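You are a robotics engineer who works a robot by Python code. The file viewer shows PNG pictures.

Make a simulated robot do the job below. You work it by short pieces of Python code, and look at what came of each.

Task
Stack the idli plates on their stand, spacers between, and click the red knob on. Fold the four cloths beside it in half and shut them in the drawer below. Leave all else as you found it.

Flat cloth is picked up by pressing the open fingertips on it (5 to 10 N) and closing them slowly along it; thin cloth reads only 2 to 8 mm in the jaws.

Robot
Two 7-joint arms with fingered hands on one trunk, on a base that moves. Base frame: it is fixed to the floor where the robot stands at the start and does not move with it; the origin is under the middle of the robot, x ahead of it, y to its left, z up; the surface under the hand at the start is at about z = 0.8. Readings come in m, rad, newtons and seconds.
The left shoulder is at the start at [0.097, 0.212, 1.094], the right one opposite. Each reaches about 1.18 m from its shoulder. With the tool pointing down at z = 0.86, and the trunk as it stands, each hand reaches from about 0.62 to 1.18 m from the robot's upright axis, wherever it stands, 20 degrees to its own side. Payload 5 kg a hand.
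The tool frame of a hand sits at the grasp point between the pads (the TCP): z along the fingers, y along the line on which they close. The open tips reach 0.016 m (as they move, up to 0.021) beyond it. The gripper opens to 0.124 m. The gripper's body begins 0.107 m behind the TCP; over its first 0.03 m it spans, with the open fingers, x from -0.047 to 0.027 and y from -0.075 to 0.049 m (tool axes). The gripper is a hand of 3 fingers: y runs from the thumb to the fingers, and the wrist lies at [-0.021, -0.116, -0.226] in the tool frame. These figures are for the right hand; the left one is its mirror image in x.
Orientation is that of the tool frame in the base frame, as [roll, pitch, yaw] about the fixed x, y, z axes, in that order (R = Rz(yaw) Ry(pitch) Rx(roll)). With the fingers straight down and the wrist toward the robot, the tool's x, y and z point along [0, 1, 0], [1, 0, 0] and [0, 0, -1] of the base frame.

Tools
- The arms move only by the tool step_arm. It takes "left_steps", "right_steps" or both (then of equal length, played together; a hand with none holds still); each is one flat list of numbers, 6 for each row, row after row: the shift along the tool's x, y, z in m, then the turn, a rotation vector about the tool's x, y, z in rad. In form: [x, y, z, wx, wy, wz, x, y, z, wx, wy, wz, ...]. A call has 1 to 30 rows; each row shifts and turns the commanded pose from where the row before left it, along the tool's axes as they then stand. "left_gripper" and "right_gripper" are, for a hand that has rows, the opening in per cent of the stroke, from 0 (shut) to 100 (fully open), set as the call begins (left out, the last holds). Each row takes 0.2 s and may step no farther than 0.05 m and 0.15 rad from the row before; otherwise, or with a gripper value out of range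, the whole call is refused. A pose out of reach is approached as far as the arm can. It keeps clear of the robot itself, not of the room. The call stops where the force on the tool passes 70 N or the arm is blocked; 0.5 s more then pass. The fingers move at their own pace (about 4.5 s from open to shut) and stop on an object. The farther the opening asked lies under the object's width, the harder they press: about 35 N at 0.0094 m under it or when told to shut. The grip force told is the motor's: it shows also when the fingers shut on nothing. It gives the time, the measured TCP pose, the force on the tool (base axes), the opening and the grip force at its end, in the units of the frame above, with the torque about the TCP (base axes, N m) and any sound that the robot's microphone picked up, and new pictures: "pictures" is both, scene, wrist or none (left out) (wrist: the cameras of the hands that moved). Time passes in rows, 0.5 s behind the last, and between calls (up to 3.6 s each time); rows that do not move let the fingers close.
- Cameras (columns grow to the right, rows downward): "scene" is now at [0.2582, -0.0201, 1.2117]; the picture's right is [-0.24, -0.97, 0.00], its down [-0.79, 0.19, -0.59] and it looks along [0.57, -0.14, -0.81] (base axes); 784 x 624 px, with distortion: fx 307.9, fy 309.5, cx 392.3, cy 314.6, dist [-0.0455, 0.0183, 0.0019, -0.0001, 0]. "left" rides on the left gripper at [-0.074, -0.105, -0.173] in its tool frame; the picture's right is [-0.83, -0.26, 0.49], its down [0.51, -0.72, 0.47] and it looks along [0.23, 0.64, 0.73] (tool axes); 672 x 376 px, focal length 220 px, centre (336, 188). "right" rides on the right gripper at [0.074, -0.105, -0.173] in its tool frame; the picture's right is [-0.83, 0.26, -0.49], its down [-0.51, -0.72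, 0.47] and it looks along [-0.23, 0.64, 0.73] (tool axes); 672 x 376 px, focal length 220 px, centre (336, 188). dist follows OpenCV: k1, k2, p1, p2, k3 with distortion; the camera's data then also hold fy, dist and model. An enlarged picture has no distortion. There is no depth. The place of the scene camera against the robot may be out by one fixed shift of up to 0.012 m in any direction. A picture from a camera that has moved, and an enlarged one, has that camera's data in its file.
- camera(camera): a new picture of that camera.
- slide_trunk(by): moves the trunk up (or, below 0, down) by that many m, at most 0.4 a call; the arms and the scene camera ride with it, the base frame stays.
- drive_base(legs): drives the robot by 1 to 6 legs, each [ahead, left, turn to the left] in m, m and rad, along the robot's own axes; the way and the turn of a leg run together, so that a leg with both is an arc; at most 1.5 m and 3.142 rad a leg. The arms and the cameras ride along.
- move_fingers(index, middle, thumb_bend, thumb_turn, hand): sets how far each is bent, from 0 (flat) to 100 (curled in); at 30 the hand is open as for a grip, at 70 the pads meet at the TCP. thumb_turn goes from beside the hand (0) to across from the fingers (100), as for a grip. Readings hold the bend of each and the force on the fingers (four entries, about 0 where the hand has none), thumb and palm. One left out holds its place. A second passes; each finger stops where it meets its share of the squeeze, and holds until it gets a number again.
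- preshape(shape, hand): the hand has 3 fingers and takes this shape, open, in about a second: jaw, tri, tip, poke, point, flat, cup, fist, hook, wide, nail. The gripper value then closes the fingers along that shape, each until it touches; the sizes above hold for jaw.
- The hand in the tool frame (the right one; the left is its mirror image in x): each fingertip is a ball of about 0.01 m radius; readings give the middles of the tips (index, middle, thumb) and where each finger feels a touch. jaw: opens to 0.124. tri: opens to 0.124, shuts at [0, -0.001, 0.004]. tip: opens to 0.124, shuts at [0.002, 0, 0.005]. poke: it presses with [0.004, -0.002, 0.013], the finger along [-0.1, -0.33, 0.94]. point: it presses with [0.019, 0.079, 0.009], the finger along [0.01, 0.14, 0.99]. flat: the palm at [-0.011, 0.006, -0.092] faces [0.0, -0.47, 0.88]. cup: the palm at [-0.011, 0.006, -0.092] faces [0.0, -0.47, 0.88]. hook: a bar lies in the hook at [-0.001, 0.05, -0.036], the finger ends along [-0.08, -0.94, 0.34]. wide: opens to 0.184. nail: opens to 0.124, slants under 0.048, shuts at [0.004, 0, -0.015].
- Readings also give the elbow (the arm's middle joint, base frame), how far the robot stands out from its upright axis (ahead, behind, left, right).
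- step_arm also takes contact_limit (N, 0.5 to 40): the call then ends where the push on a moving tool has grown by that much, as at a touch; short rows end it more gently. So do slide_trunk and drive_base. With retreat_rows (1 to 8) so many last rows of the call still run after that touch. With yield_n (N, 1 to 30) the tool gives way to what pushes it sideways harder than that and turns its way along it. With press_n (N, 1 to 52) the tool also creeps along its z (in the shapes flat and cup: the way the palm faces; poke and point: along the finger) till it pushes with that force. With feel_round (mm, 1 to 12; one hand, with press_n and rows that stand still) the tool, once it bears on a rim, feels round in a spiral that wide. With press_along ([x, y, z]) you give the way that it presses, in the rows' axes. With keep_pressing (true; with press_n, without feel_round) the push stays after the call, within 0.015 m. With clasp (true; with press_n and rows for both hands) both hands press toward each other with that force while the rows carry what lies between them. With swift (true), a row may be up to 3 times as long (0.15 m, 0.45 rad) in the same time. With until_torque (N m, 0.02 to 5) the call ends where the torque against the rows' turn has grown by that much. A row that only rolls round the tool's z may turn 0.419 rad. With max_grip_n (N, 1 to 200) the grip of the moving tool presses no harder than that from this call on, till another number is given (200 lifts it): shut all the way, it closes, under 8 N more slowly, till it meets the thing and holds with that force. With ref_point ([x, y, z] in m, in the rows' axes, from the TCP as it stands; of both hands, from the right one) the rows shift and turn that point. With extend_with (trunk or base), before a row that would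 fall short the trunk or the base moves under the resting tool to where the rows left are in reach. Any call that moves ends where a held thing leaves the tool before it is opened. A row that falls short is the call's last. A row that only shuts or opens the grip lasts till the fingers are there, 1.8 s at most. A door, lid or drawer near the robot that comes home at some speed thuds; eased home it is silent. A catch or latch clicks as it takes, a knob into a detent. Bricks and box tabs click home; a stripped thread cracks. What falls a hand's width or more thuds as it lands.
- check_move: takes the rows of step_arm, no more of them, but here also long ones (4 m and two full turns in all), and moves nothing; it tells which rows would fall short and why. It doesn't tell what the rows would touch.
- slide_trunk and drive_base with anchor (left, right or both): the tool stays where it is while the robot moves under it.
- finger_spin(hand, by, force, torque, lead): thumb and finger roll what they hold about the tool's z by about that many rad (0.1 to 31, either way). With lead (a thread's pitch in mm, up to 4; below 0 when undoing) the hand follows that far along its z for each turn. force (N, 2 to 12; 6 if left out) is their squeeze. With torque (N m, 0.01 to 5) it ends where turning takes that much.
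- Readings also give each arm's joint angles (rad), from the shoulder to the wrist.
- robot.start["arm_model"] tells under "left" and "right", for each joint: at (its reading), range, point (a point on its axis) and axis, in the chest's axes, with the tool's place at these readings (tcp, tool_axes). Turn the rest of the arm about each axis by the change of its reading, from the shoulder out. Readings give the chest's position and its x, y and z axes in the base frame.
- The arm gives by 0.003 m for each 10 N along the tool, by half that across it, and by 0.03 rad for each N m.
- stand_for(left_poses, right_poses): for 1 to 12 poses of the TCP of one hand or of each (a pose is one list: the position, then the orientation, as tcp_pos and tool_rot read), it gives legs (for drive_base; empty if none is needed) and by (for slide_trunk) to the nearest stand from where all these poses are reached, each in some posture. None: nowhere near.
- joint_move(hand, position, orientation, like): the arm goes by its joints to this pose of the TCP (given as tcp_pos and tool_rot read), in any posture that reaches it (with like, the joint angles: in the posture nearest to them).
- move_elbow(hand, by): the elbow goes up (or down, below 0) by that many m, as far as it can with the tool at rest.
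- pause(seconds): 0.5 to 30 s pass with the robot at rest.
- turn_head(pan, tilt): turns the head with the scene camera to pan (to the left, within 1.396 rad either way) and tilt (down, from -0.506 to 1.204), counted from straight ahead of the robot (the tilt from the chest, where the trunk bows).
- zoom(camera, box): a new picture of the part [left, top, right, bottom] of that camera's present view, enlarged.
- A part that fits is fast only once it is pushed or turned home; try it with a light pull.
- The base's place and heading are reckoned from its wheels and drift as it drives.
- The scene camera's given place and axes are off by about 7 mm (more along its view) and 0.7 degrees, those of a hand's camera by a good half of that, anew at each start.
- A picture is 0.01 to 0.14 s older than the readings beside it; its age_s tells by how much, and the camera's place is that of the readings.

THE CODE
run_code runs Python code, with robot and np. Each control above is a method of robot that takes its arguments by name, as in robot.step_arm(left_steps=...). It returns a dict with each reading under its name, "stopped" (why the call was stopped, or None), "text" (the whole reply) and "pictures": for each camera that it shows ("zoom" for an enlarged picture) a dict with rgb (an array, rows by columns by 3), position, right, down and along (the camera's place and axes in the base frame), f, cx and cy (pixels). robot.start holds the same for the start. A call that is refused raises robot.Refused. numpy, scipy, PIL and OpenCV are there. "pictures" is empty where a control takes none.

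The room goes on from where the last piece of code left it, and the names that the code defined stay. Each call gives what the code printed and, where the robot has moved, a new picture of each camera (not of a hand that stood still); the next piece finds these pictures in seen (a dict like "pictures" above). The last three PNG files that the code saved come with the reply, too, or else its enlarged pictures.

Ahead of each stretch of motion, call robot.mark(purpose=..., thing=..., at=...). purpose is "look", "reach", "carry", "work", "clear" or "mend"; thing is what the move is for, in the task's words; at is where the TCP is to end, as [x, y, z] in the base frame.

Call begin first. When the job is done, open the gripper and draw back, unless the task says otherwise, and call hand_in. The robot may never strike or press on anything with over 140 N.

Request:
begin()

```text
The code runs in /workdir/runs/start0.
time_s: 0.0
left_tcp_pos: [0.7645, 0.2094, 0.8937]
left_tool_rot: [-3.14, -0.007, 1.574]
left_force: [0.0, 0.0, 0.0]
left_moment: [0.0, 0.0, 0.0]
left_gripper_width: 0.1238
left_grasp_force: 0.0
left_shape: jaw
left_bend: [30.0, 30.0, 30.0, 97.0]
left_finger forces: [0.0, 0.1, 0.1, 0.1, 0.0, 0.0]
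left_fingertips: [[-0.009, 0.0704, 0.0045], [0.0162, 0.0716, 0.0053], [0.0001, -0.0719, 0.002]]
left_joint angles: [1.552, 0.761, -0.677, 2.016, 0.766, -1.698, 0.789]
left_elbow: [0.4041, 0.525, 0.8999]
right_tcp_pos: [0.6057, -0.3563, 0.9071]
right_tool_rot: [3.14, 0.003, 1.567]
right_force: [0.0, 0.0, 0.0]
right_moment: [0.0, 0.0, 0.0]
right_gripper_width: 0.1238
right_grasp_force: 0.0
right_shape: jaw
right_bend: [30.0, 30.0, 30.0, 97.0]
right_finger forces: [0.0, 0.0, 0.0, 0.0, 0.0, 0.0]
right_fingertips: [[0.0088, 0.0714, 0.0041], [-0.016, 0.072, 0.0046], [-0.0004, -0.0723, 0.0019]]
right_joint angles: [1.114, 1.314, -0.279, 2.339, -2.066, 1.449, -2.325]
right_elbow: [0.189, -0.672, 0.9951]
trunk travel left (down, up): [-0.283, 0.28]
robot x, y, heading: [-0.0004, -0.0026, -0.002]
stands out: [0.86, 0.3, 0.62, 0.76]
chest position: [0.0812, 0.0001, 1.106]
chest axes: [[0.8115, 0.0, -0.5843], [0.0, 1.0, 0.0], [0.5843, 0.0, 0.8115]]
head pan, tilt: [-0.239, 0.941]
at 0 s; pictures: scene, right, left
```

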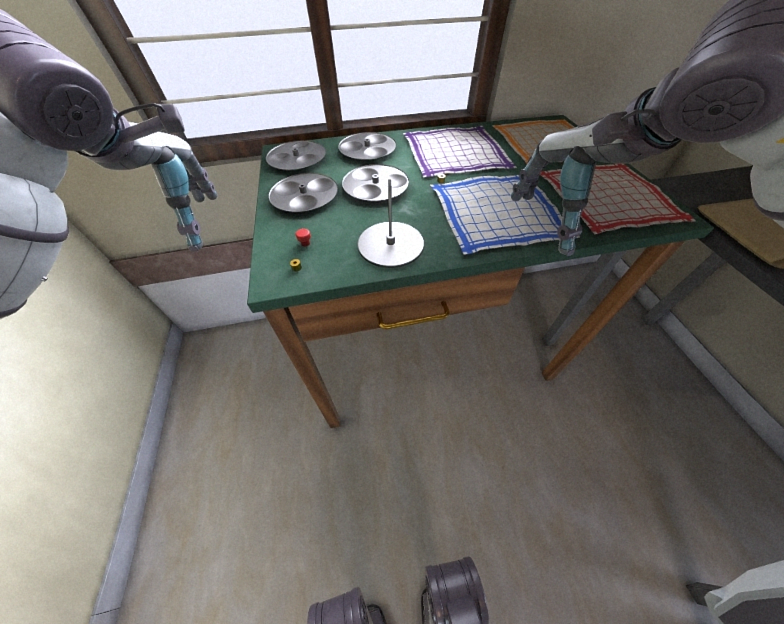

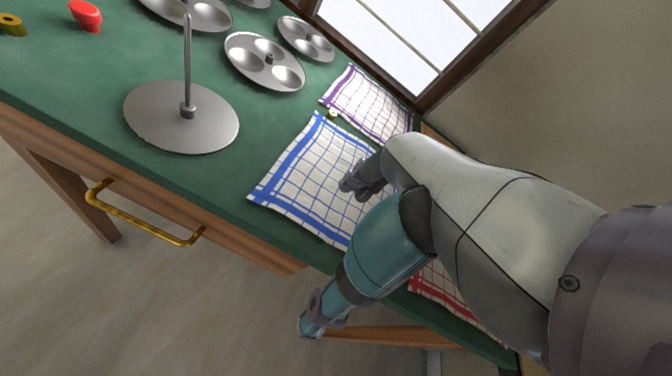

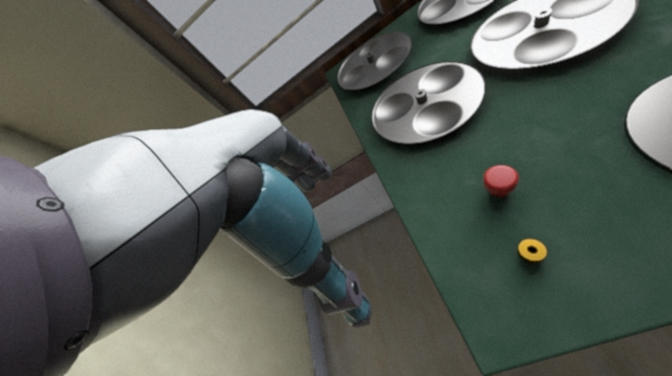

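```python
import numpy as np, cv2, json
from PIL import Image
print(robot.start.keys())
print(robot.start['arm_model'])
for k,v in robot.start['pictures'].items():
    print(k,{a:b for a,b in v.items() if a!='rgb'})
z1=robot.zoom(camera='scene',box=[250,115,450,275])
z2=robot.zoom(camera='scene',box=[390,100,720,290])
z3=robot.zoom(camera='scene',box=[250,220,550,380])
for z in (z1,z2,z3):
    print({a:(b if a!='rgb' else b.shape) for a,b in z['pictures']['zoom'].items()})
```

```text
dict_keys(['stopped', 'text', 'time_s', 'left_tcp_pos', 'left_tool_rot', 'left_force', 'left_moment', 'left_gripper_width', 'left_grasp_force', 'left_shape', 'left_bend', 'left_finger forces', 'left_fingertips', 'left_joint angles', 'left_elbow', 'right_tcp_pos', 'right_tool_rot', 'right_force', 'right_moment', 'right_gripper_width', 'right_grasp_force', 'right_shape', 'right_bend', 'right_finger forces', 'right_fingertips', 'right_joint angles', 'right_elbow', 'trunk travel left (down, up)', 'robot x, y, heading', 'stands out', 'chest position', 'chest axes', 'head pan, tilt', 'pictures', 'arm_model'])
{'left': {'at': [1.55177, 0.76027, -0.67666, 2.01551, 0.7655, -1.69855, 0.78941], 'range': [[-1.15192, 2.96706], [-0.40143, 2.56563], [-2.56563, 2.56563], [0.03491, 2.51327], [-2.86234, 2.86234], [-2.00713, 2.00713], [-3.00197, 3.00197]], 'point': [[0.02, 0.1279, 0.0], [0.02, 0.2117, 0.0], [0.124, 0.3106, -0.002], [0.3826, 0.5251, 0.0211], [0.4259, 0.4407, 0.1318], [0.4533, 0.2287, 0.3427], [0.5058, 0.2291, 0.3263]], 'axis': [[0.0, -1.0, 0.0], [0.019, 0.0, 0.9998], [-0.7245, -0.6892, 0.0138], [0.5254, -0.565, -0.6362], [-0.0912, 0.7061, -0.7023], [-0.2073, -0.7032, -0.6801], [-0.9544, -0.0071, 0.2983]], 'slides': [False, False, False, False, False, False, False], 'tcp': [0.6789, 0.2092, 0.2269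], 'tool_axes': [[-0.0064, 1.0, 0.0035], [0.8126, 0.0031, 0.5828], [0.5827, 0.0066, -0.8126]]}, 'right': {'at': [1.11352, 1.31511, -0.27925, 2.33874, -2.06595, 1.44897, -2.3246], 'range': [[-1.15192, 2.96706], [-0.40143, 2.56563], [-2.56563, 2.56563], [0.03491, 2.51327], [-2.86234, 2.86234], [-2.00713, 2.00713], [-3.00197, 3.00197]], 'point': [[0.02, -0.128, 0.0], [0.02, -0.2117, 0.0], [0.0526, -0.3506, -0.016], [0.1524, -0.6721, -0.0267], [0.22, -0.5933, 0.0757], [0.316, -0.3764, 0.2598], [0.3686, -0.3767, 0.2437]], 'axis': [[0.0, -1.0, 0.0], [-0.4416, 0.0, -0.8972], [0.227, -0.9675, -0.1117], [-0.7128, -0.2432, 0.6579], [0.3197, 0.7222, 0.6133], [-0.2107, 0.6853, -0.6971], [0.9558, -0.0052, -0.294]], 'slides': [False, False, False, False, False, False, False], 'tcp': [0.5422, -0.3563, 0.1451], 'tool_axes': [[0.0053, 1.0, -0.0005], [0.81, -0.004, 0.5864], [0.5864, -0.0035, -0.81]]}}
scene {'position': array([ 0.2582, -0.0201,  1.2117]), 'right': array([-0.2371, -0.9715,  0.    ]), 'down': array([-0.7853,  0.1916, -0.5887]), 'along': array([ 0.5719, -0.1396, -0.8083]), 'f': 307.9, 'cx': 392.3, 'cy': 314.6, 'fy': 309.5, 'dist': array([-0.0455,  0.0183,  0.0019, -0.0001,  0.    ]), 'model': 'radial', 'age_s': 0.075}
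right {'position': array([ 0.501 , -0.281 ,  1.0802]), 'right': array([ 0.2554, -0.8295,  0.4967]), 'down': array([-0.7214, -0.5055, -0.4733]), 'along': array([ 0.6437, -0.2375, -0.7276]), 'f': 220.2, 'cx': 336.0, 'cy': 188.0, 'age_s': 0.084}
left {'position': array([0.661 , 0.1337, 1.0662]), 'right': array([-0.2593, -0.8277, -0.4976]), 'down': array([-0.7224,  0.5082, -0.4689]), 'along': array([ 0.641 ,  0.2379, -0.7297]), 'f': 220.2, 'cx': 336.0, 'cy': 188.0, 'age_s': 0.091}
{'position': array([ 0.2582, -0.0201,  1.2117]), 'right': array([-0.2371, -0.9715,  0.    ]), 'down': array([-0.7853,  0.1916, -0.5887]), 'along': array([ 0.5719, -0.1396, -0.8083]), 'f': 1178.8, 'cx': 558.3, 'cy': 780.8, 'age_s': 0.075, 'rgb': (630, 784, 3)}
{'position': array([ 0.2582, -0.0201,  1.2117]), 'right': array([-0.2371, -0.9715,  0.    ]), 'down': array([-0.7853,  0.1916, -0.5887]), 'along': array([ 0.5719, -0.1396, -0.8083]), 'f': 709.8, 'cx': 5.3, 'cy': 597.1, 'age_s': 0.075, 'rgb': (630, 784, 3)}
{'position': array([ 0.2582, -0.0201,  1.2117]), 'right': array([-0.2371, -0.9715,  0.    ]), 'down': array([-0.7853,  0.1916, -0.5887]), 'along': array([ 0.5719, -0.1396, -0.8083]), 'f': 792.8, 'cx': 371.4, 'cy': 353.6, 'age_s': 0.075, 'rgb': (630, 784, 3)}
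at 0 s; pictures: 002_zoom.png, 003_zoom.png, 004_zoom.png
```

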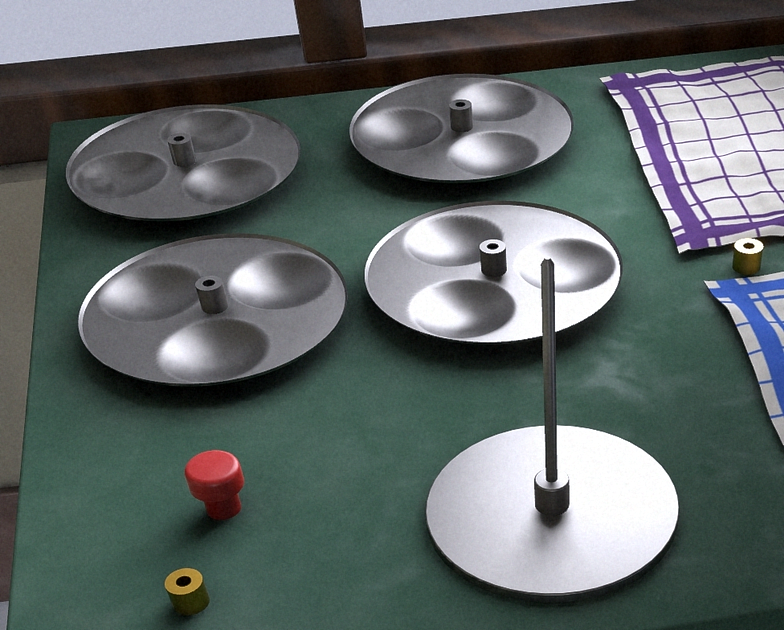

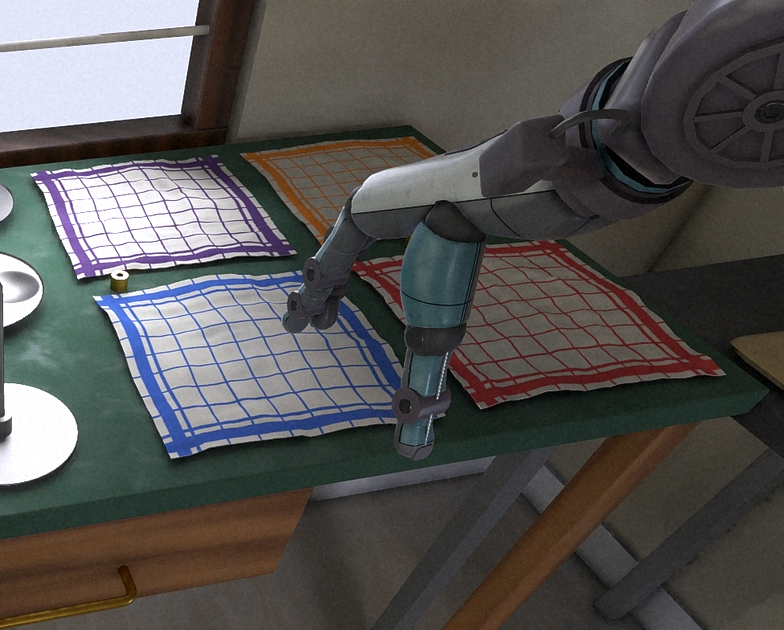

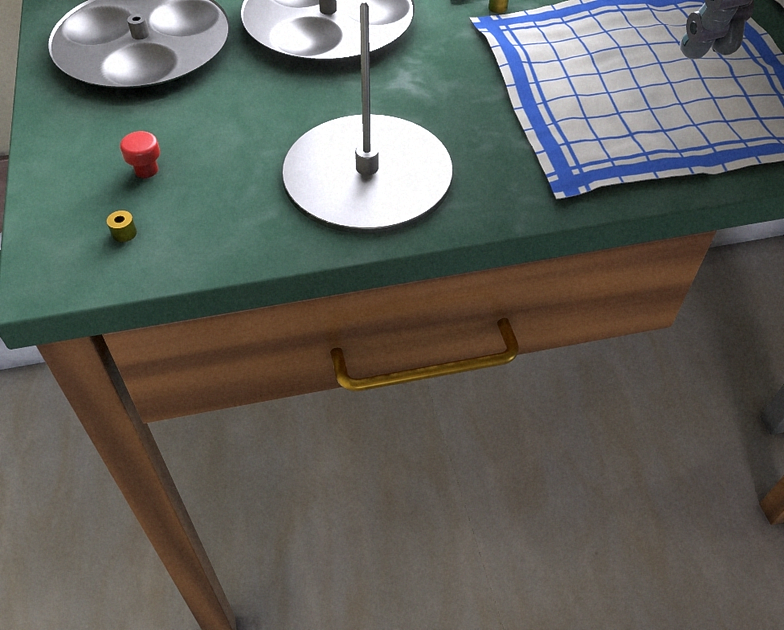

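```python
S=robot.start['pictures']
Z={}
Z['a']=robot.zoom(camera='scene',box=[490,110,630,220])['pictures']['zoom']
Z['b']=robot.zoom(camera='right',box=[220,20,460,200])['pictures']['zoom']
Z['c']=robot.zoom(camera='right',box=[0,0,260,170])['pictures']['zoom']
```

```text
at 0 s; pictures: 005_zoom.png, 006_zoom.png, 007_zoom.png
```

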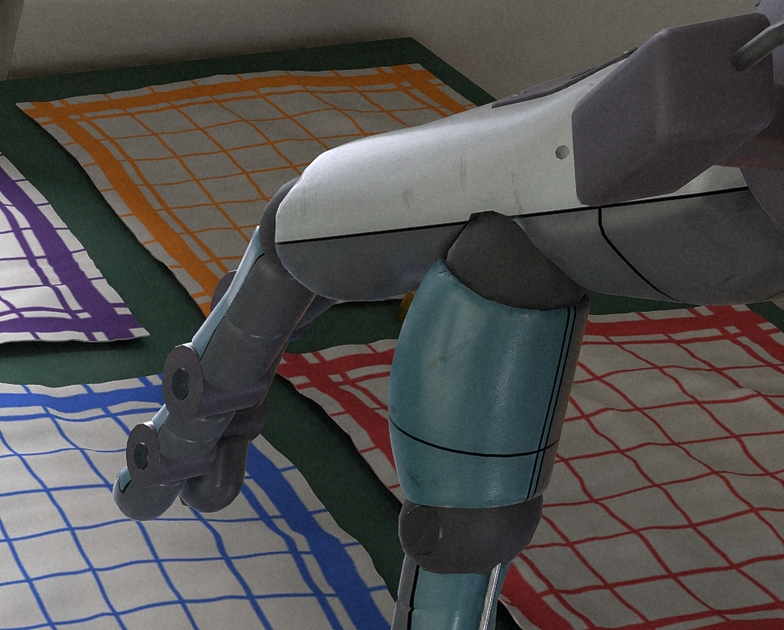

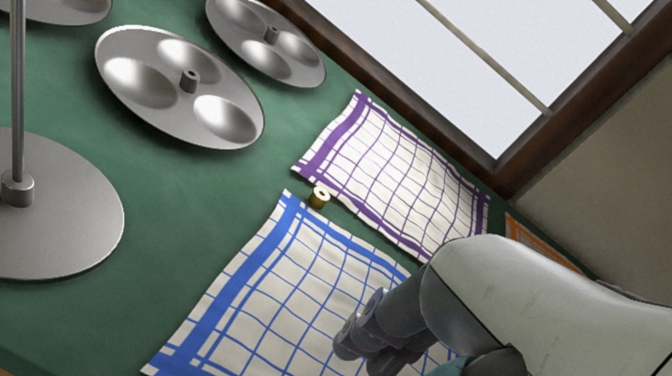

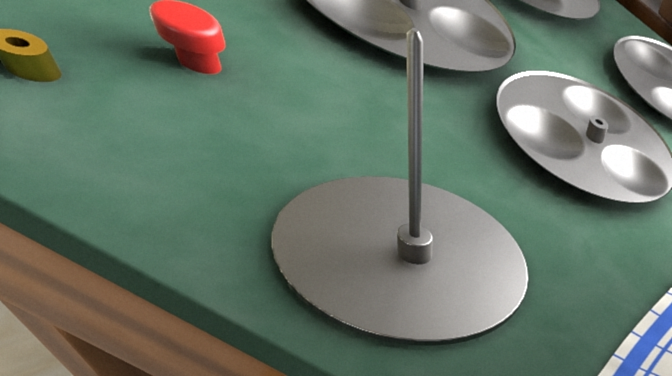

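```python
from scipy.spatial.transform import Rotation as Rot
def ray(p,u,v):
    if 'dist' in p and p.get('dist') is not None and np.any(p['dist']):
        K=np.array([[p['f'],0,p['cx']],[0,p.get('fy',p['f']),p['cy']],[0,0,1]])
        x,y=cv2.undistortPoints(np.array([[[u,v]]],float),K,np.array(p['dist'],float))[0,0]
    else:
        x=(u-p['cx'])/p['f']; y=(v-p['cy'])/p.get('fy',p['f'])
    d=np.array(p['right'])*x+np.array(p['down'])*y+np.array(p['along'])
    return np.array(p['position'],float),d/np.linalg.norm(d)
def onz(p,u,v,z):
    o,d=ray(p,u,v); return o+d*(z-o[2])/d[2]
def proj(p,P):
    q=np.array(P,float)-p['position']
    c=np.array([q@p['right'],q@p['down'],q@p['along']])
    x,y=c[0]/c[2],c[1]/c[2]
    if 'dist' in p and p.get('dist') is not None and np.any(p['dist']):
        k1,k2,p1,p2,k3=p['dist']; r2=x*x+y*y; k=1+k1*r2+k2*r2*r2+k3*r2**3
        x,y=x*k+2*p1*x*y+p2*(r2+2*x*x), y*k+p1*(r2+2*y*y)+2*p2*x*y
    return np.array([p['cx']+p['f']*x,p['cy']+p.get('fy',p['f'])*y])
def tri(*obs):
    A=np.zeros((3,3));b=np.zeros(3);rs=[]
    for p,u,v in obs:
        o,d=ray(p,u,v);M=np.eye(3)-np.outer(d,d);A+=M;b+=M@o;rs.append((o,M))
    X=np.linalg.solve(A,b)
    return X,[round(float(np.linalg.norm(M@(X-o))),4) for o,M in rs]
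def zoom(cam,box):
    return robot.zoom(camera=cam,box=[int(round(b)) for b in box])['pictures']['zoom']
np.set_printoptions(precision=4,suppress=True,linewidth=150)
Z['s1']=z1['pictures']['zoom'];Z['s2']=z2['pictures']['zoom'];Z['s3']=z3['pictures']['zoom']
Z['l1']=zoom('left',[440,150,620,280])
Z['l2']=zoom('left',[330,0,672,160])
Z['s4']=zoom('scene',[330,165,460,275])
```

```text
at 0 s; pictures: 008_zoom.png, 009_zoom.png, 010_zoom.png
```

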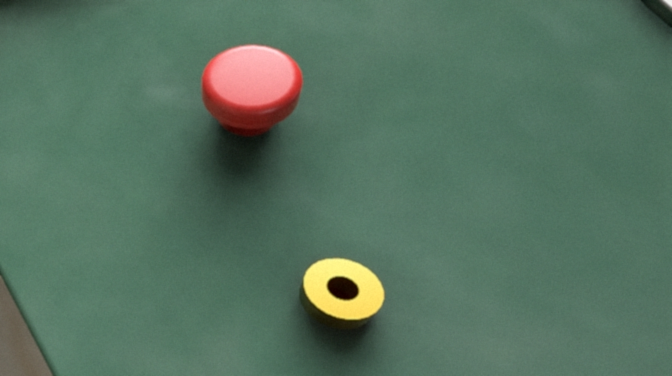

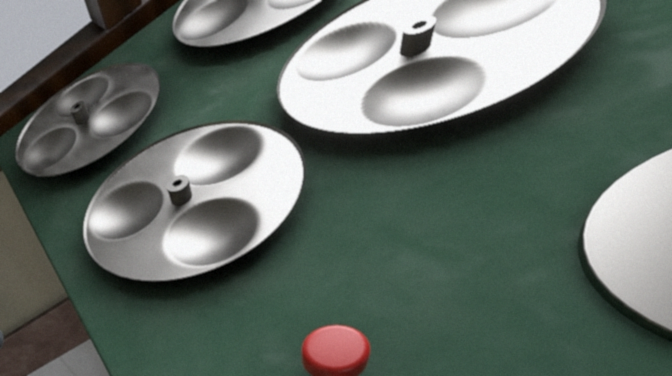

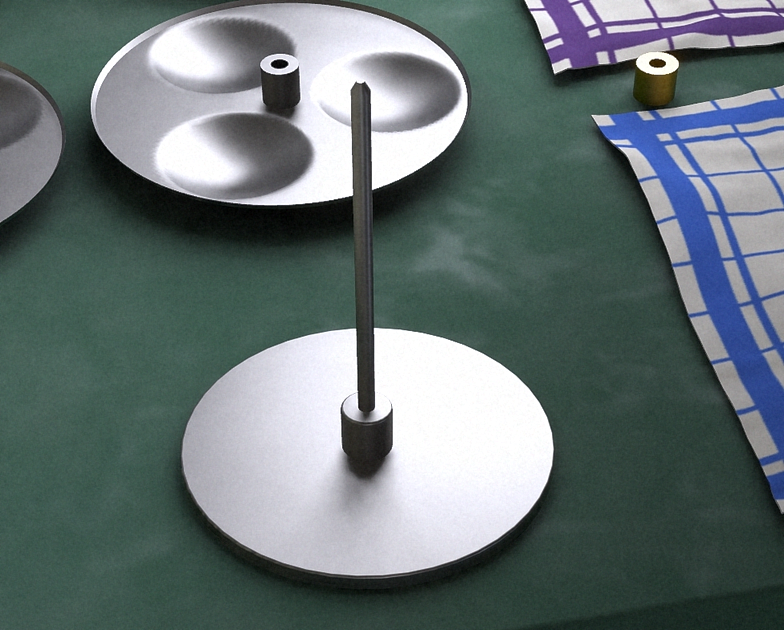

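```python
print('spacerA top',tri((Z['s1'],184,580),(Z['l1'],343,288),(Z['c'],18,42)))
print('spacerA top s-l',tri((Z['s1'],184,580),(Z['l1'],343,288)))
print('spacerA top l-r',tri((Z['c'],18,42),(Z['l1'],343,288)))
print('knob top',tri((Z['s1'],214,466),(Z['l1'],252,77),(Z['c'],185,18)))
print('rod tip',tri((Z['s4'],360,83),(Z['c'],414,30)))
print('collar top',tri((Z['s4'],367,408),(Z['c'],415,233)))
print('P2 (near right) hub',tri((Z['s4'],280,64),(Z['c'],598,122),(Z['l2'],420,24),(Z['b'],191,75)))
print('P1 (near left) hub',tri((Z['s1'],209,283),(Z['l2'],178,183)))
print('P3 (far left) hub',tri((Z['s1'],179,139),(Z['l2'],78,106)))
print('P4 (far right) hub',tri((Z['s1'],460,104),(Z['b'],273,30)))
print('spacerB top',tri((Z['s4'],657,63),(Z['b'],322,193)))
for n,(u,v) in dict(tFL=(249,304),tFR=(712,227),tBL=(262,146),tBR=(567,115)).items(): print(n,onz(S['scene'],u,v,0.8))
print('table corner FL',tri((S['scene'],249,304),(S['left'],484,374)))
print('blue near-left corner',tri((Z['s2'],169,458),(S['right'],246,197)))
print('blue far-left corner',tri((Z['s4'],592,115),(Z['b'],285,189)))
print('purple near-left corner',tri((Z['s4'],555,73),(Z['b'],290,168)))
print('handle L',tri((Z['s3'],343,383),(S['right'],88,197)))
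print('handle R',tri((Z['s3'],514,355),(S['right'],189,243)))
print('handle L root',tri((Z['s3'],336,351),(S['right'],110,180)))
print('handle R root',tri((Z['s3'],503,322),(S['right'],203,228)))
```

```text
spacerA top (array([0.7028, 0.0603, 0.8076]), [0.0028, 0.0024, 0.0006])
spacerA top s-l (array([0.7036, 0.0599, 0.8062]), [0.0025, 0.0025])
spacerA top l-r (array([0.7028, 0.0622, 0.8067]), [0.0005, 0.0005])
knob top (array([0.7704, 0.0389, 0.8201]), [0.003, 0.002, 0.0019])
rod tip (array([ 0.7213, -0.1283,  0.9356]), [0.0008, 0.0008])
collar top (array([ 0.7208, -0.1297,  0.8184]), [0.0001, 0.0001])
P2 (near right) hub (array([ 0.9429, -0.1439,  0.8209]), [0.003, 0.0015, 0.0049, 0.0016])
P1 (near left) hub (array([0.965 , 0.0277, 0.8075]), [0.0021, 0.0021])
P3 (far left) hub (array([1.1717, 0.0371, 0.8042]), [0.0061, 0.0061])
P4 (far right) hub (array([ 1.1275, -0.1608,  0.8219]), [0.0021, 0.0021])
spacerB top (array([ 0.9241, -0.3067,  0.8076]), [0.0005, 0.0005])
tFL [0.6297 0.1419 0.8   ]
tFR [ 0.6141 -0.821   0.8   ]
tBL [1.2107 0.1283 0.8   ]
tBR [ 1.2009 -0.8426  0.8   ]
table corner FL (array([0.6356, 0.1498, 0.7923]), [0.0049, 0.0049])
blue near-left corner (array([ 0.651 , -0.2566,  0.804 ]), [0.0018, 0.0018])
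blue far-left corner (array([ 0.9072, -0.273 ,  0.7979]), [0.0002, 0.0002])
purple near-left corner (array([ 0.9386, -0.266 ,  0.8006]), [0.0005, 0.0005])
handle L (array([ 0.5983, -0.0814,  0.6969]), [0.0017, 0.0017])
handle R (array([ 0.5957, -0.2197,  0.6959]), [0.0011, 0.0011])
handle L root (array([ 0.6297, -0.0822,  0.698 ]), [0.0011, 0.0011])
handle R root (array([ 0.6244, -0.2217,  0.7003]), [0.0013, 0.0013])
at 0 s; pictures: none, as the robot has not moved
```

```python
from scipy.spatial.transform import Slerp
from scipy.optimize import least_squares
R0=np.array([[0,1,0],[1,0,0],[0,0,-1.]])
def Rz(a): return Rot.from_euler('z',a,degrees=True).as_matrix()
def Rx(a): return Rot.from_euler('x',a,degrees=True).as_matrix()
def Ry(a): return Rot.from_euler('y',a,degrees=True).as_matrix()
def down(yaw=0): return Rz(yaw)@R0
def rpy(R): return Rot.from_matrix(R).as_euler('xyz').tolist()
last={'r':robot.start}
def pose(h,r=None):
    r=r or last['r']
    return np.array(r[h+'_tcp_pos'],float),Rot.from_euler('xyz',r[h+'_tool_rot']).as_matrix()
cmd={h:pose(h) for h in('left','right')}
def rows_from(poses,start):
    p,R=start;out=[]
    for q,Q in poses:
        out+=list(R.T@(q-p))+list(Rot.from_matrix(R.T@Q).as_rotvec()); p,R=q,Q
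    return [float(x) for x in out]
def chk(h,poses,start=None):
    r=robot.check_move(**{h+'_steps':rows_from([(np.array(p,float),R) for p,R in poses],start or cmd[h])})
    return r['text']
for yaw in (0,-20):
  for nm,P in dict(P1=(0.96,0.025),P2=(0.943,-0.144),P3=(1.15,0.03),P4=(1.13,-0.16),stand=(0.721,-0.129)).items():
    print(yaw,nm,chk('left',[((P[0],P[1],0.95),down(yaw)),((P[0],P[1],0.815),down(yaw))]))
for yaw in (0,20,-20):
  for nm,P in dict(B=(0.924,-0.307),C=(0.92,-0.59),stand=(0.721,-0.129)).items():
    print(yaw,nm,chk('right',[((P[0],P[1],0.95),down(yaw)),((P[0],P[1],0.805),down(yaw))]))
print(onz(Z['a'],412,300,0.8))
```

```text
0 P1 every row is in reach
left fingertips at the last pose, as now bent (base frame): [[1.031, 0.016, 0.811], [1.032, 0.041, 0.81], [0.888, 0.025, 0.813]]
0 P2 every row is in reach
left fingertips at the last pose, as now bent (base frame): [[1.014, -0.153, 0.811], [1.015, -0.128, 0.81], [0.871, -0.144, 0.813]]
0 P3 left hand would fall short: row 1, 2 (row 1: the arm is stretched; short by 0.033 m and 0.0 rad; the last pose is in reach with the trunk moved by -0.15 m; with extend_with the robot looks for a place from which the rows are in reach)
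left fingertips at the last pose, as now bent (base frame): [[1.221, 0.021, 0.811], [1.222, 0.046, 0.81], [1.078, 0.03, 0.813]]
0 P4 left hand would fall short: row 1, 2 (row 1: the arm is stretched; short by 0.069 m and 0.0 rad; no clear posture reaches the last pose from here; it does with the base 0.1 m ahead and 0.0 to the left and the trunk moved by -0.15; with extend_with the robot looks for a place from which the rows are in reach)
left fingertips at the last pose, as now bent (base frame): [[1.201, -0.169, 0.811], [1.202, -0.144, 0.81], [1.058, -0.16, 0.813]]
0 stand every row is in reach
left fingertips at the last pose, as now bent (base frame): [[0.792, -0.138, 0.811], [0.793, -0.113, 0.81], [0.649, -0.129, 0.813]]
-20 P1 every row is in reach
left fingertips at the last pose, as now bent (base frame): [[1.024, -0.008, 0.811], [1.033, 0.015, 0.81], [0.892, 0.049, 0.813]]
-20 P2 every row is in reach
left fingertips at the last pose, as now bent (base frame): [[1.007, -0.177, 0.811], [1.016, -0.154, 0.81], [0.875, -0.12, 0.813]]
-20 P3 left hand would fall short: row 1, 2 (row 1: the arm is stretched; short by 0.04 m and 0.035 rad; the last pose is in reach with the trunk moved by -0.15 m; with extend_with the robot looks for a place from which the rows are in reach)
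left fingertips at the last pose, as now bent (base frame): [[1.214, -0.003, 0.811], [1.223, 0.02, 0.81], [1.082, 0.054, 0.813]]
-20 P4 left hand would fall short: row 1, 2 (row 1: the arm is stretched; short by 0.07 m and 0.052 rad; no clear posture reaches the last pose from here; it does with the base 0.1 m ahead and 0.0 to the left and the trunk moved by -0.15; with extend_with the robot looks for a place from which the rows are in reach)
left fingertips at the last pose, as now bent (base frame): [[1.194, -0.193, 0.811], [1.203, -0.17, 0.81], [1.062, -0.136, 0.813]]
-20 stand every row is in reach
left fingertips at the last pose, as now bent (base frame): [[0.785, -0.162, 0.811], [0.794, -0.139, 0.81], [0.653, -0.105, 0.813]]
0 B every row is in reach
right fingertips at the last pose, as now bent (base frame): [[0.995, -0.298, 0.801], [0.996, -0.323, 0.8], [0.852, -0.307, 0.803]]
0 C right hand would fall short: row 1, 2 (row 1: joint 7 at its end (1 is at the shoulder); short by 0.017 m and 0.0 rad; another posture of the arm reaches the last pose; with extend_with the robot looks for a place from which the rows are in reach)
right fingertips at the last pose, as now bent (base frame): [[0.991, -0.581, 0.801], [0.992, -0.606, 0.801], [0.848, -0.59, 0.803]]
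0 stand every row is in reach
right fingertips at the last pose, as now bent (base frame): [[0.792, -0.12, 0.801], [0.793, -0.145, 0.8], [0.649, -0.129, 0.803]]
20 B every row is in reach
right fingertips at the last pose, as now bent (base frame): [[0.988, -0.274, 0.801], [0.997, -0.298, 0.8], [0.857, -0.332, 0.803]]
20 C right hand would fall short: row 1, 2 (row 1: joint 7 at its end (1 is at the shoulder); short by 0.146 m and 0.122 rad; another posture of the arm reaches the last pose; with extend_with the robot looks for a place from which the rows are in reach)
right fingertips at the last pose, as now bent (base frame): [[0.984, -0.557, 0.801], [0.993, -0.581, 0.8], [0.853, -0.615, 0.803]]
20 stand every row is in reach
right fingertips at the last pose, as now bent (base frame): [[0.785, -0.096, 0.801], [0.794, -0.12, 0.8], [0.654, -0.154, 0.803]]
-20 B every row is in reach
right fingertips at the last pose, as now bent (base frame): [[0.994, -0.323, 0.801], [0.986, -0.347, 0.8], [0.857, -0.282, 0.803]]
-20 C every row is in reach
right fingertips at the last pose, as now bent (base frame): [[0.99, -0.606, 0.801], [0.982, -0.63, 0.801], [0.853, -0.565, 0.803]]
-20 stand every row is in reach
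right fingertips at the last pose, as now bent (base frame): [[0.791, -0.145, 0.801], [0.783, -0.169, 0.8], [0.654, -0.104, 0.803]]
[ 0.9302 -0.6576  0.8   ]
at 0 s; pictures: scene
```

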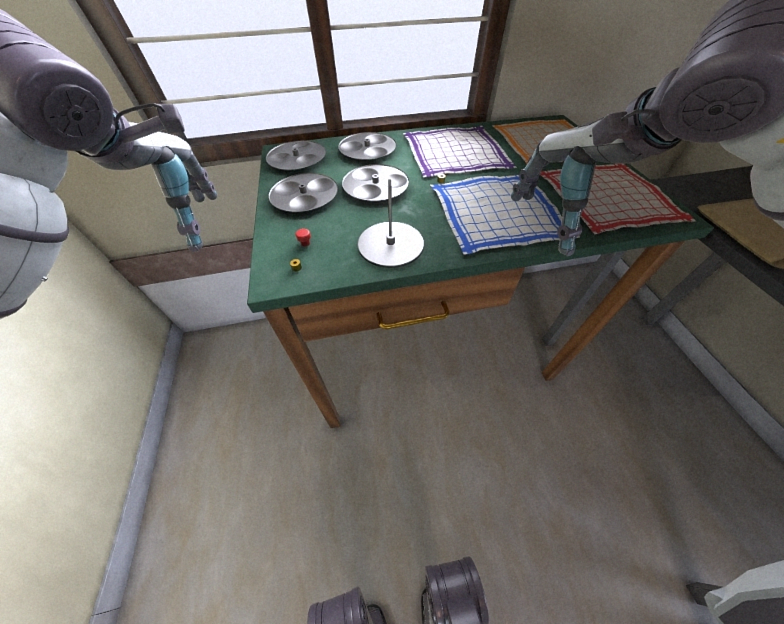

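```python
AM=robot.start['arm_model']
def chest(r=None):
    r=r or last['r']
    return np.array(r['chest position']),np.array(r['chest axes']).T
def fk(h,q,ch=None,pts=False):
    m=AM[h];T=np.eye(4);P=[]
    for i in range(7):
        a=np.array(m['axis'][i]);a=a/np.linalg.norm(a);p=np.array(m['point'][i])
        P.append(T[:3,:3]@p+T[:3,3])
        Rr=Rot.from_rotvec(a*(q[i]-m['at'][i])).as_matrix()
        A=np.eye(4);A[:3,:3]=Rr;A[:3,3]=p-Rr@p;T=T@A
    pos=T[:3,:3]@np.array(m['tcp'])+T[:3,3];R=T[:3,:3]@np.array(m['tool_axes']).T
    c,C=ch or chest()
    if pts: return C@pos+c,C@R,[C@x+c for x in P]
    return C@pos+c,C@R
for h in('left','right'):
    print(fk(h,robot.start[h+'_joint angles'],pts=True))
def ik(h,p,R,q0,ch=None,w=0.02):
    rg=np.array(AM[h]['range']);q0=np.clip(np.array(q0,float),rg[:,0]+1e-3,rg[:,1]-1e-3)
    def f(q):
        a,A=fk(h,q,ch)
        return np.r_[(a-p)*10,Rot.from_matrix(A@R.T).as_rotvec()*3,w*(q-q0)]
    s=least_squares(f,q0,bounds=(rg[:,0],rg[:,1]))
    a,A=fk(h,s.x,ch)
    return s.x,np.linalg.norm(a-p),np.linalg.norm(Rot.from_matrix(A@R.T).as_rotvec())
c0,C0=chest()
for dx,dy in((0.08,-0.05),(0.1,-0.1),(0.12,-0.05),(0.12,-0.12)):
    print('--',dx,dy)
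    off=np.array([dx,dy,0])
    for h,yaw,L in(('left',-15,dict(P3=(1.15,0.03,.86),P4=(1.13,-0.16,.86),st=(0.721,-0.129,0.96),stl=(0.721,-0.129,0.83),A=(0.703,0.06,0.8))),('right',-10,dict(B=(0.924,-0.307,0.8),C=(0.93,-0.66,0.8),st=(0.721,-0.129,0.96),stl=(0.721,-0.129,0.85)))):
        for nm,P in L.items():
            t=chk(h,[(np.array(P)-off,down(yaw))]).split('\n')[0]
            print(h,nm,t[:170])
```

```text
(array([0.7646, 0.2094, 0.8935]), array([[-0.0024,  1.    , -0.0016],
       [ 1.    ,  0.0023,  0.007 ],
       [ 0.0069, -0.0016, -0.9999]]), [array([0.0974, 0.128 , 1.0943]), array([0.0974, 0.2118, 1.0943]), array([0.1806, 0.3108, 1.032 ]), array([0.4039, 0.5255, 0.8998]), array([0.5037, 0.441 , 0.9643]), array([0.6491, 0.2289, 1.1193]), array([0.6821, 0.2293, 1.0753])])
(array([ 0.6061, -0.3557,  0.9072]), array([[ 0.003 ,  0.9999,  0.0034],
       [ 1.    , -0.003 , -0.0028],
       [-0.0028,  0.0034, -0.9999]]), [array([ 0.0974, -0.1279,  1.0943]), array([ 0.0974, -0.2116,  1.0943]), array([ 0.1146, -0.3505,  1.0622]), array([ 0.1896, -0.6719,  0.9949]), array([ 0.3042, -0.593 ,  1.0387]), array([ 0.4894, -0.3761,  1.1323]), array([ 0.5227, -0.3763,  1.0885])])
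-- 0.08 -0.05
left P3 every row is in reach
left P4 every row is in reach
left st every row is in reach
left stl every row is in reach
left A every row is in reach
right B every row is in reach
right C every row is in reach
right st every row is in reach
right stl every row is in reach
-- 0.1 -0.1
left P3 every row is in reach
left P4 every row is in reach
left st every row is in reach
left stl every row is in reach
left A every row is in reach
right B every row is in reach
right C every row is in reach
right st every row is in reach
right stl every row is in reach
-- 0.12 -0.05
left P3 every row is in reach
left P4 every row is in reach
left st every row is in reach
left stl every row is in reach
left A every row is in reach
right B every row is in reach
right C every row is in reach
right st every row is in reach
right stl every row is in reach
-- 0.12 -0.12
left P3 every row is in reach
left P4 every row is in reach
left st every row is in reach
left stl every row is in reach
left A every row is in reach
right B every row is in reach
right C every row is in reach
right st every row is in reach
right stl every row is in reach
at 0 s; pictures: scene
```

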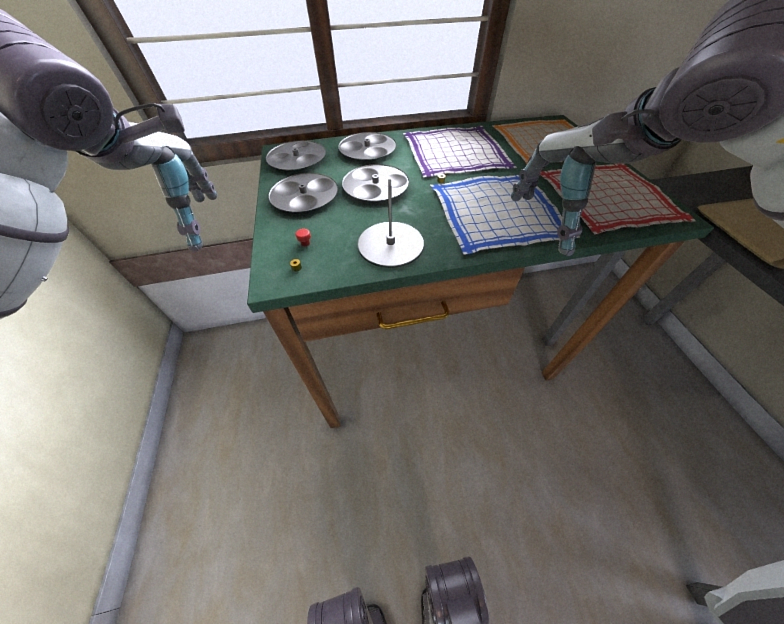

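```python
Z['f1']=zoom('scene',[560,400,784,624])
Z['f2']=zoom('scene',[520,130,784,420])
s=S['scene']
print('grey thing floor',onz(s,690,588,0),onz(s,690,588,0.45),onz(s,690,588,0.9))
print('leg FL',onz(s,337,428,0),'leg FR',onz(s,547,380,0),'side legs',onz(s,548,345,0),onz(s,650,322,0),'wall',onz(s,665,335,0),onz(s,784,455,0),'wall left',onz(s,185,335,0),onz(s,118,620,0))
print('side table edge',onz(s,784,305,0.75),onz(s,712,245,0.75))
print('wheel',onz(s,450,560,0.1),onz(s,335,592,0.1))
```

```text
grey thing floor [-0.0745 -0.8595  0.    ] [ 0.0491 -0.5478  0.45  ] [ 0.1726 -0.236   0.9   ]
leg FL [0.6431 0.1057 0.    ] leg FR [ 0.6267 -0.789   0.    ] side legs [ 0.78   -0.8834  0.    ] [ 0.775  -1.4473  0.    ] wall [ 0.694  -1.4642  0.    ] [ 0.1504 -1.4941  0.    ] wall left [1.2341 0.75   0.    ] [0.2587 0.7891 0.    ]
side table edge [ 0.4283 -0.8489  0.75  ] [ 0.6039 -0.8628  0.75  ]
wheel [ 0.1651 -0.1679  0.1   ] [0.1744 0.1619 0.1   ]
at 0 s; pictures: 068_zoom.png, 069_zoom.png
```

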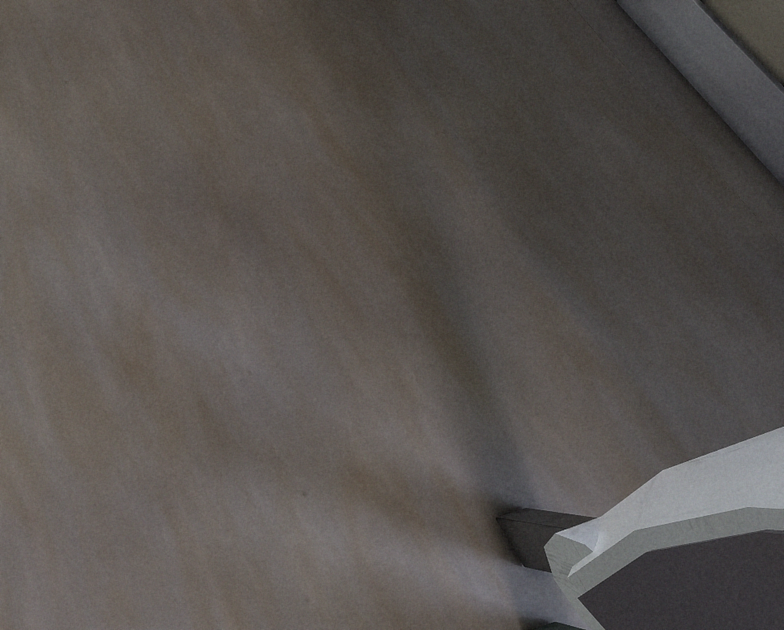

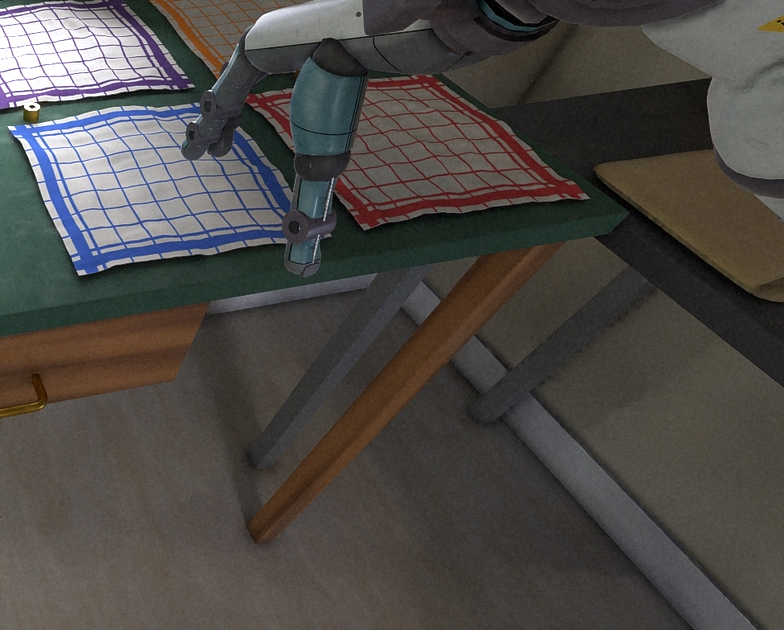

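```python
LOG=[]
def rec(r,show=True):
    last['r']=r;LOG.append(r)
    if show:
        print('t',r.get('time_s'),'stopped:',r['stopped'])
        for h in('left','right'):
            if h+'_tcp_pos' in r:
                print(h,r[h+'_tcp_pos'],r[h+'_tool_rot'],'F',r[h+'_force'],'M',r.get(h+'_moment'),'w',r[h+'_gripper_width'],'g',r[h+'_grasp_force'],'ff',r.get(h+'_finger forces'))
        ex={k:v for k,v in r.items() if not(k.startswith('left_') or k.startswith('right_')) and k not in('text','pictures','stopped','time_s','stands out','chest axes','head pan, tilt','trunk travel left (down, up)')}
        print(ex)
    return r
robot.mark(purpose='reach',thing='idli plate',at=[0.943,-0.144,0.82])
r=rec(robot.drive_base(legs=[[0.09,-0.05,0]]))
print(r['text'])
```

```text
t 1.8 stopped: None
left [0.8543, 0.1594, 0.894] [-3.14, -0.007, 1.574] F [-0.4, 0.1, 0.2] M [-0.01, -0.05, 0.0] w 0.1238 g 0.1 ff [0.1, 0.1, 0.1, 0.1, 0.0, 0.1]
right [0.6954, -0.4061, 0.9075] [3.138, 0.003, 1.567] F [-0.3, 0.2, 0.1] M [-0.02, -0.05, -0.02] w 0.1238 g 0.2 ff [0.1, 0.0, 0.0, 0.0, 0.0, 0.0]
{'robot x, y, heading': [0.0884, -0.049, -0.005], 'chest position': [0.1706, -0.0496, 1.1062]}
time_s: 1.8
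left_tcp_pos: [0.8543, 0.1594, 0.894]
left_tool_rot: [-3.14, -0.007, 1.574]
left_force: [-0.4, 0.1, 0.2]
left_moment: [-0.01, -0.05, 0.0]
left_gripper_width: 0.1238
left_grasp_force: 0.1
left_shape: jaw
left_bend: [30.0, 30.0, 30.0, 97.0]
left_finger forces: [0.1, 0.1, 0.1, 0.1, 0.0, 0.1]
left_fingertips: [[-0.009, 0.0704, 0.0045], [0.0162, 0.0716, 0.0053], [0.0001, -0.0719, 0.002]]
left_joint angles: [1.552, 0.761, -0.677, 2.016, 0.766, -1.698, 0.789]
left_elbow: [0.4942, 0.4751, 0.9]
right_tcp_pos: [0.6954, -0.4061, 0.9075]
right_tool_rot: [3.138, 0.003, 1.567]
right_force: [-0.3, 0.2, 0.1]
right_moment: [-0.02, -0.05, -0.02]
right_gripper_width: 0.1238
right_grasp_force: 0.2
right_shape: jaw
right_bend: [30.0, 30.0, 30.0, 97.0]
right_finger forces: [0.1, 0.0, 0.0, 0.0, 0.0, 0.0]
right_fingertips: [[0.0088, 0.0714, 0.0041], [-0.016, 0.072, 0.0046], [-0.0004, -0.0723, 0.0019]]
right_joint angles: [1.114, 1.314, -0.279, 2.339, -2.066, 1.449, -2.325]
right_elbow: [0.2791, -0.7219, 0.9949]
trunk travel left (down, up): [-0.283, 0.28]
robot x, y, heading: [0.0884, -0.049, -0.005]
stands out: [0.86, 0.3, 0.62, 0.76]
chest position: [0.1706, -0.0496, 1.1062]
chest axes: [[0.8119, -0.0003, -0.5838], [0.0002, 1.0, -0.0003], [0.5838, 0.0001, 0.8119]]
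head pan, tilt: [-0.239, 0.941]
at 2 s; pictures: scene, right, left
```

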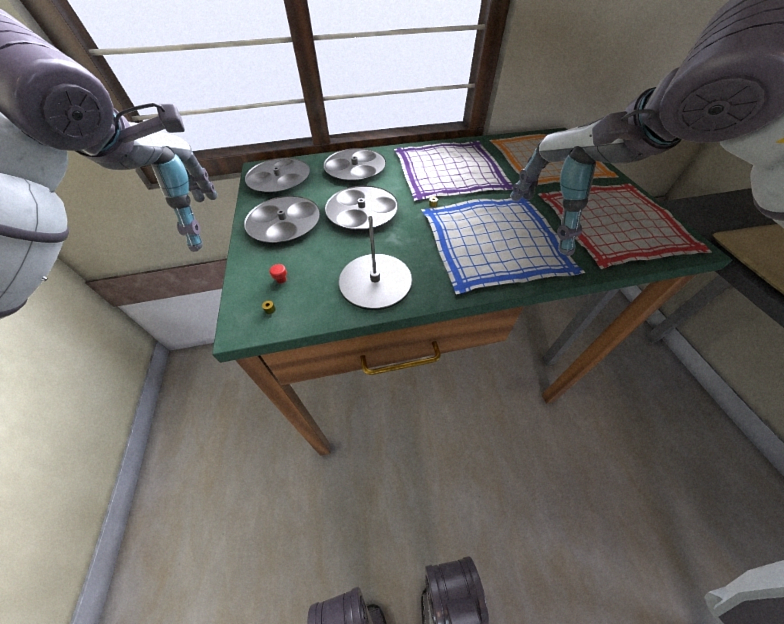

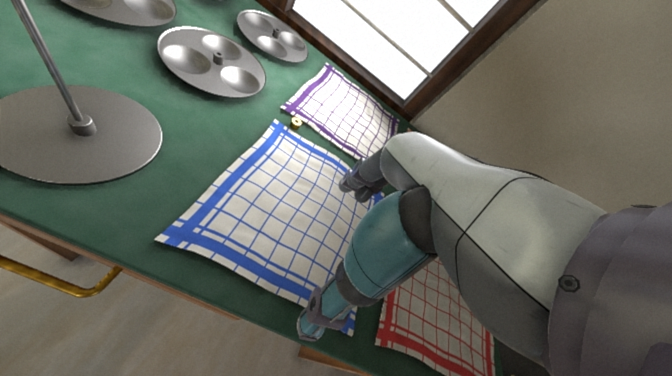

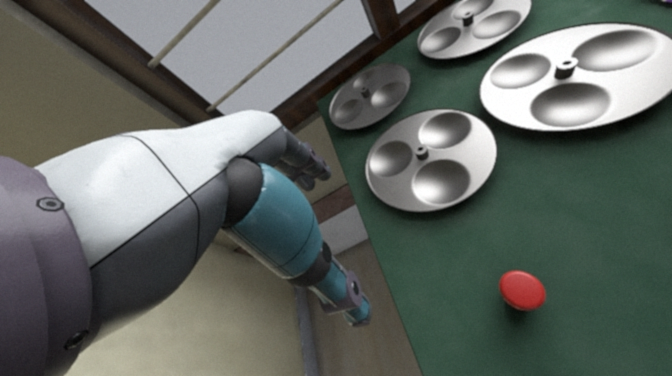

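```python
V={c:robot.camera(camera=c)['pictures'][c] for c in('scene','left','right')}
def look(cam,P,half=None,view=None):
    v=view or V[cam];u=proj(v,P);H,W=v['rgb'].shape[:2]
    half=half or (60 if cam=='scene' else 56)
    hy=half*H/W
    l=min(max(u[0]-half,0),W-2*half);t=min(max(u[1]-hy,0),H-2*hy)
    return zoom(cam,[l,t,l+2*half,t+2*hy])
def crop(p,uv,rad,scale=3,marks=()):
    im=p['rgb'];u,v=uv
    M=np.array([[scale,0,-(u-rad)*scale],[0,scale,-(v-rad)*scale]],float)
    o=cv2.warpAffine(np.ascontiguousarray(im),M,(int(2*rad*scale),int(2*rad*scale)),flags=cv2.INTER_CUBIC)
    for m in marks:
        q=M@np.r_[m,1];cv2.drawMarker(o,(int(round(q[0])),int(round(q[1]))),(0,255,0),cv2.MARKER_CROSS,9,1)
    return o
def hole(p,P,rad=45,dia=0.007,near=None):
    # dark elliptical blob surrounded by a brighter ring near the projection of P
    g=cv2.cvtColor(np.ascontiguousarray(p['rgb']),cv2.COLOR_RGB2GRAY).astype(np.float32)
    u=proj(p,P) if near is None else np.array(near,float)
    d=(np.array(P)-p['position'])@p['along'];s=dia*p['f']/d
    g=np.log(g+20)
    a=cv2.GaussianBlur(g,(0,0),max(s*0.15,0.8))
    k=cv2.getStructuringElement(cv2.MORPH_ELLIPSE,(int(s*1.4)|1,int(s*1.4)|1))
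    bh=cv2.morphologyEx(a,cv2.MORPH_CLOSE,k)-a
    Y,X=np.mgrid[:g.shape[0],:g.shape[1]]
    m=((X-u[0])**2+(Y-u[1])**2)<rad**2
    i=np.argmax(cv2.GaussianBlur(bh,(0,0),s*0.2)*m);y,x=np.unravel_index(i,g.shape)
    lin=np.exp(a);top=np.exp(a[y,x]+bh[y,x]);th=(lin[y,x]+top)/2
    n,lab=cv2.connectedComponents(((lin<th)&(((X-x)**2+(Y-y)**2)<(s*1.1)**2)).astype(np.uint8))
    mm=lab==lab[y,x]
    return np.array([X[mm].mean(),Y[mm].mean()])
def montage(ims,name,cols=4):
    h=max(i.shape[0] for i in ims);w=max(i.shape[1] for i in ims)
    rows=(len(ims)+cols-1)//cols;o=np.zeros((rows*h,min(cols,len(ims))*w,3),np.uint8)
    for k,i in enumerate(ims): o[k//cols*h:k//cols*h+i.shape[0],k%cols*w:k%cols*w+i.shape[1]]=i
    Image.fromarray(o).save(name)
G=dict(P1=(0.962,0.026,0.815),P2=(0.943,-0.144,0.818),P3=(1.15,0.03,0.815),P4=(1.13,-0.16,0.818),A=(0.703,0.061,0.807),B=(0.924,-0.307,0.807))
OBS={};ims=[]
for n,cams in dict(P1=('scene','left'),P2=('scene','left','right'),P3=('scene','left'),P4=('scene','left','right'),A=('scene',),B=('scene','right')).items():
    for c in cams:
        p=look(c,G[n]);uv=hole(p,G[n],rad=40)
        OBS.setdefault(n,[]).append((c,p,uv))
        im=crop(p,proj(p,G[n]),60,2,[uv]);cv2.putText(im,n+c,(3,14),0,0.5,(255,255,0),1);ims.append(im)
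montage(ims,'m.png',5)
```

```text
at 2 s; pictures: m.png
```

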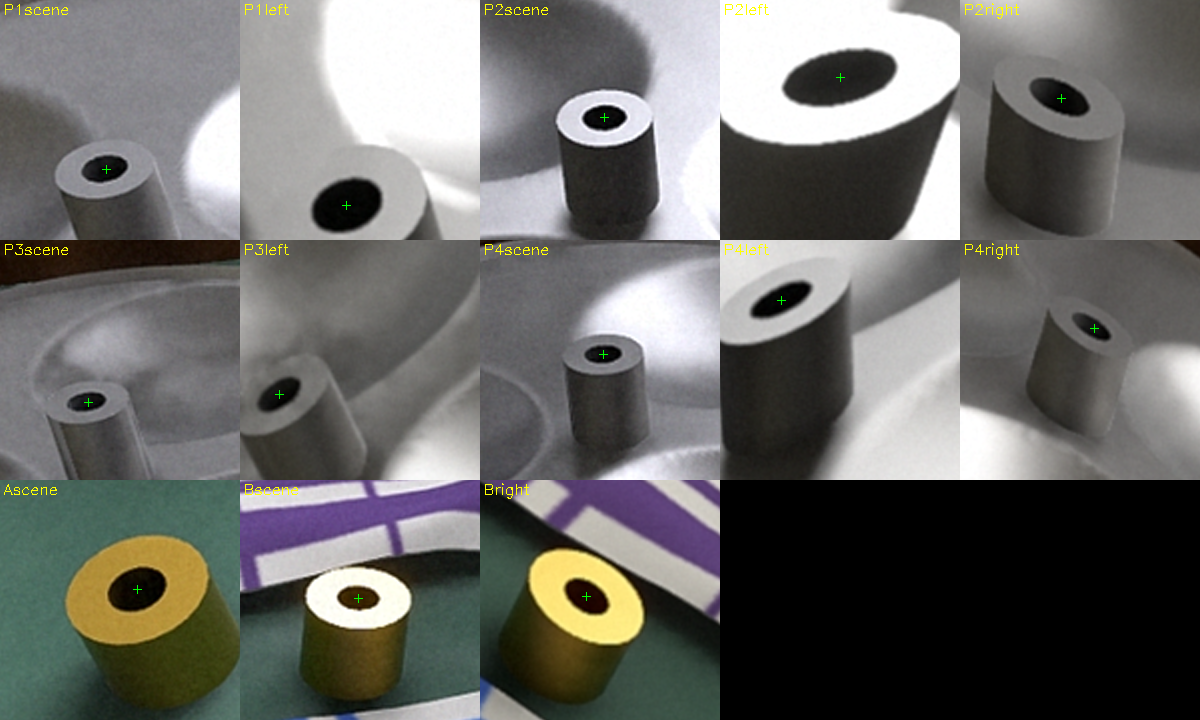

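```python
for n,o in OBS.items():
    if len(o)>1: print(n,tri(*[(p,*uv) for c,p,uv in o]))
G.update(tip=(0.7213,-0.1283,0.9356),col=(0.7208,-0.1297,0.8184),K=(0.770,0.039,0.82))
ims=[];PP={}
for n,c in(('tip','scene'),('col','scene'),('col','right'),('K','scene'),('K','left')):
    p=look(c,G[n],half=60 if c=='scene' else 70);PP[n,c]=p
    u=np.round(proj(p,G[n]));rad=100 if c=='scene' else 150
    im=crop(p,u,rad,300/rad/2*1.0);print(n,c,'origin',u-rad,'scale',150/rad);ims.append(im)
montage(ims,'m.png',3)
```

```text
P1 (array([0.9587, 0.031 , 0.8078]), [0.0008, 0.0008])
P2 (array([ 0.9419, -0.1434,  0.8211]), [0.002, 0.0025, 0.0015])
P3 (array([1.1831, 0.0413, 0.7943]), [0.0034, 0.0034])
P4 (array([ 1.1384, -0.1596,  0.8204]), [0.0053, 0.0048, 0.0016])
B (array([ 0.9202, -0.3051,  0.8097]), [0.0004, 0.0004])
tip scene origin [296. 217.] scale 1.5
col scene origin [293. 218.] scale 1.5
col right origin [185.  37.] scale 1.0
K scene origin [299. 219.] scale 1.5
K left origin [187.  39.] scale 1.0
at 2 s; pictures: m.png
```

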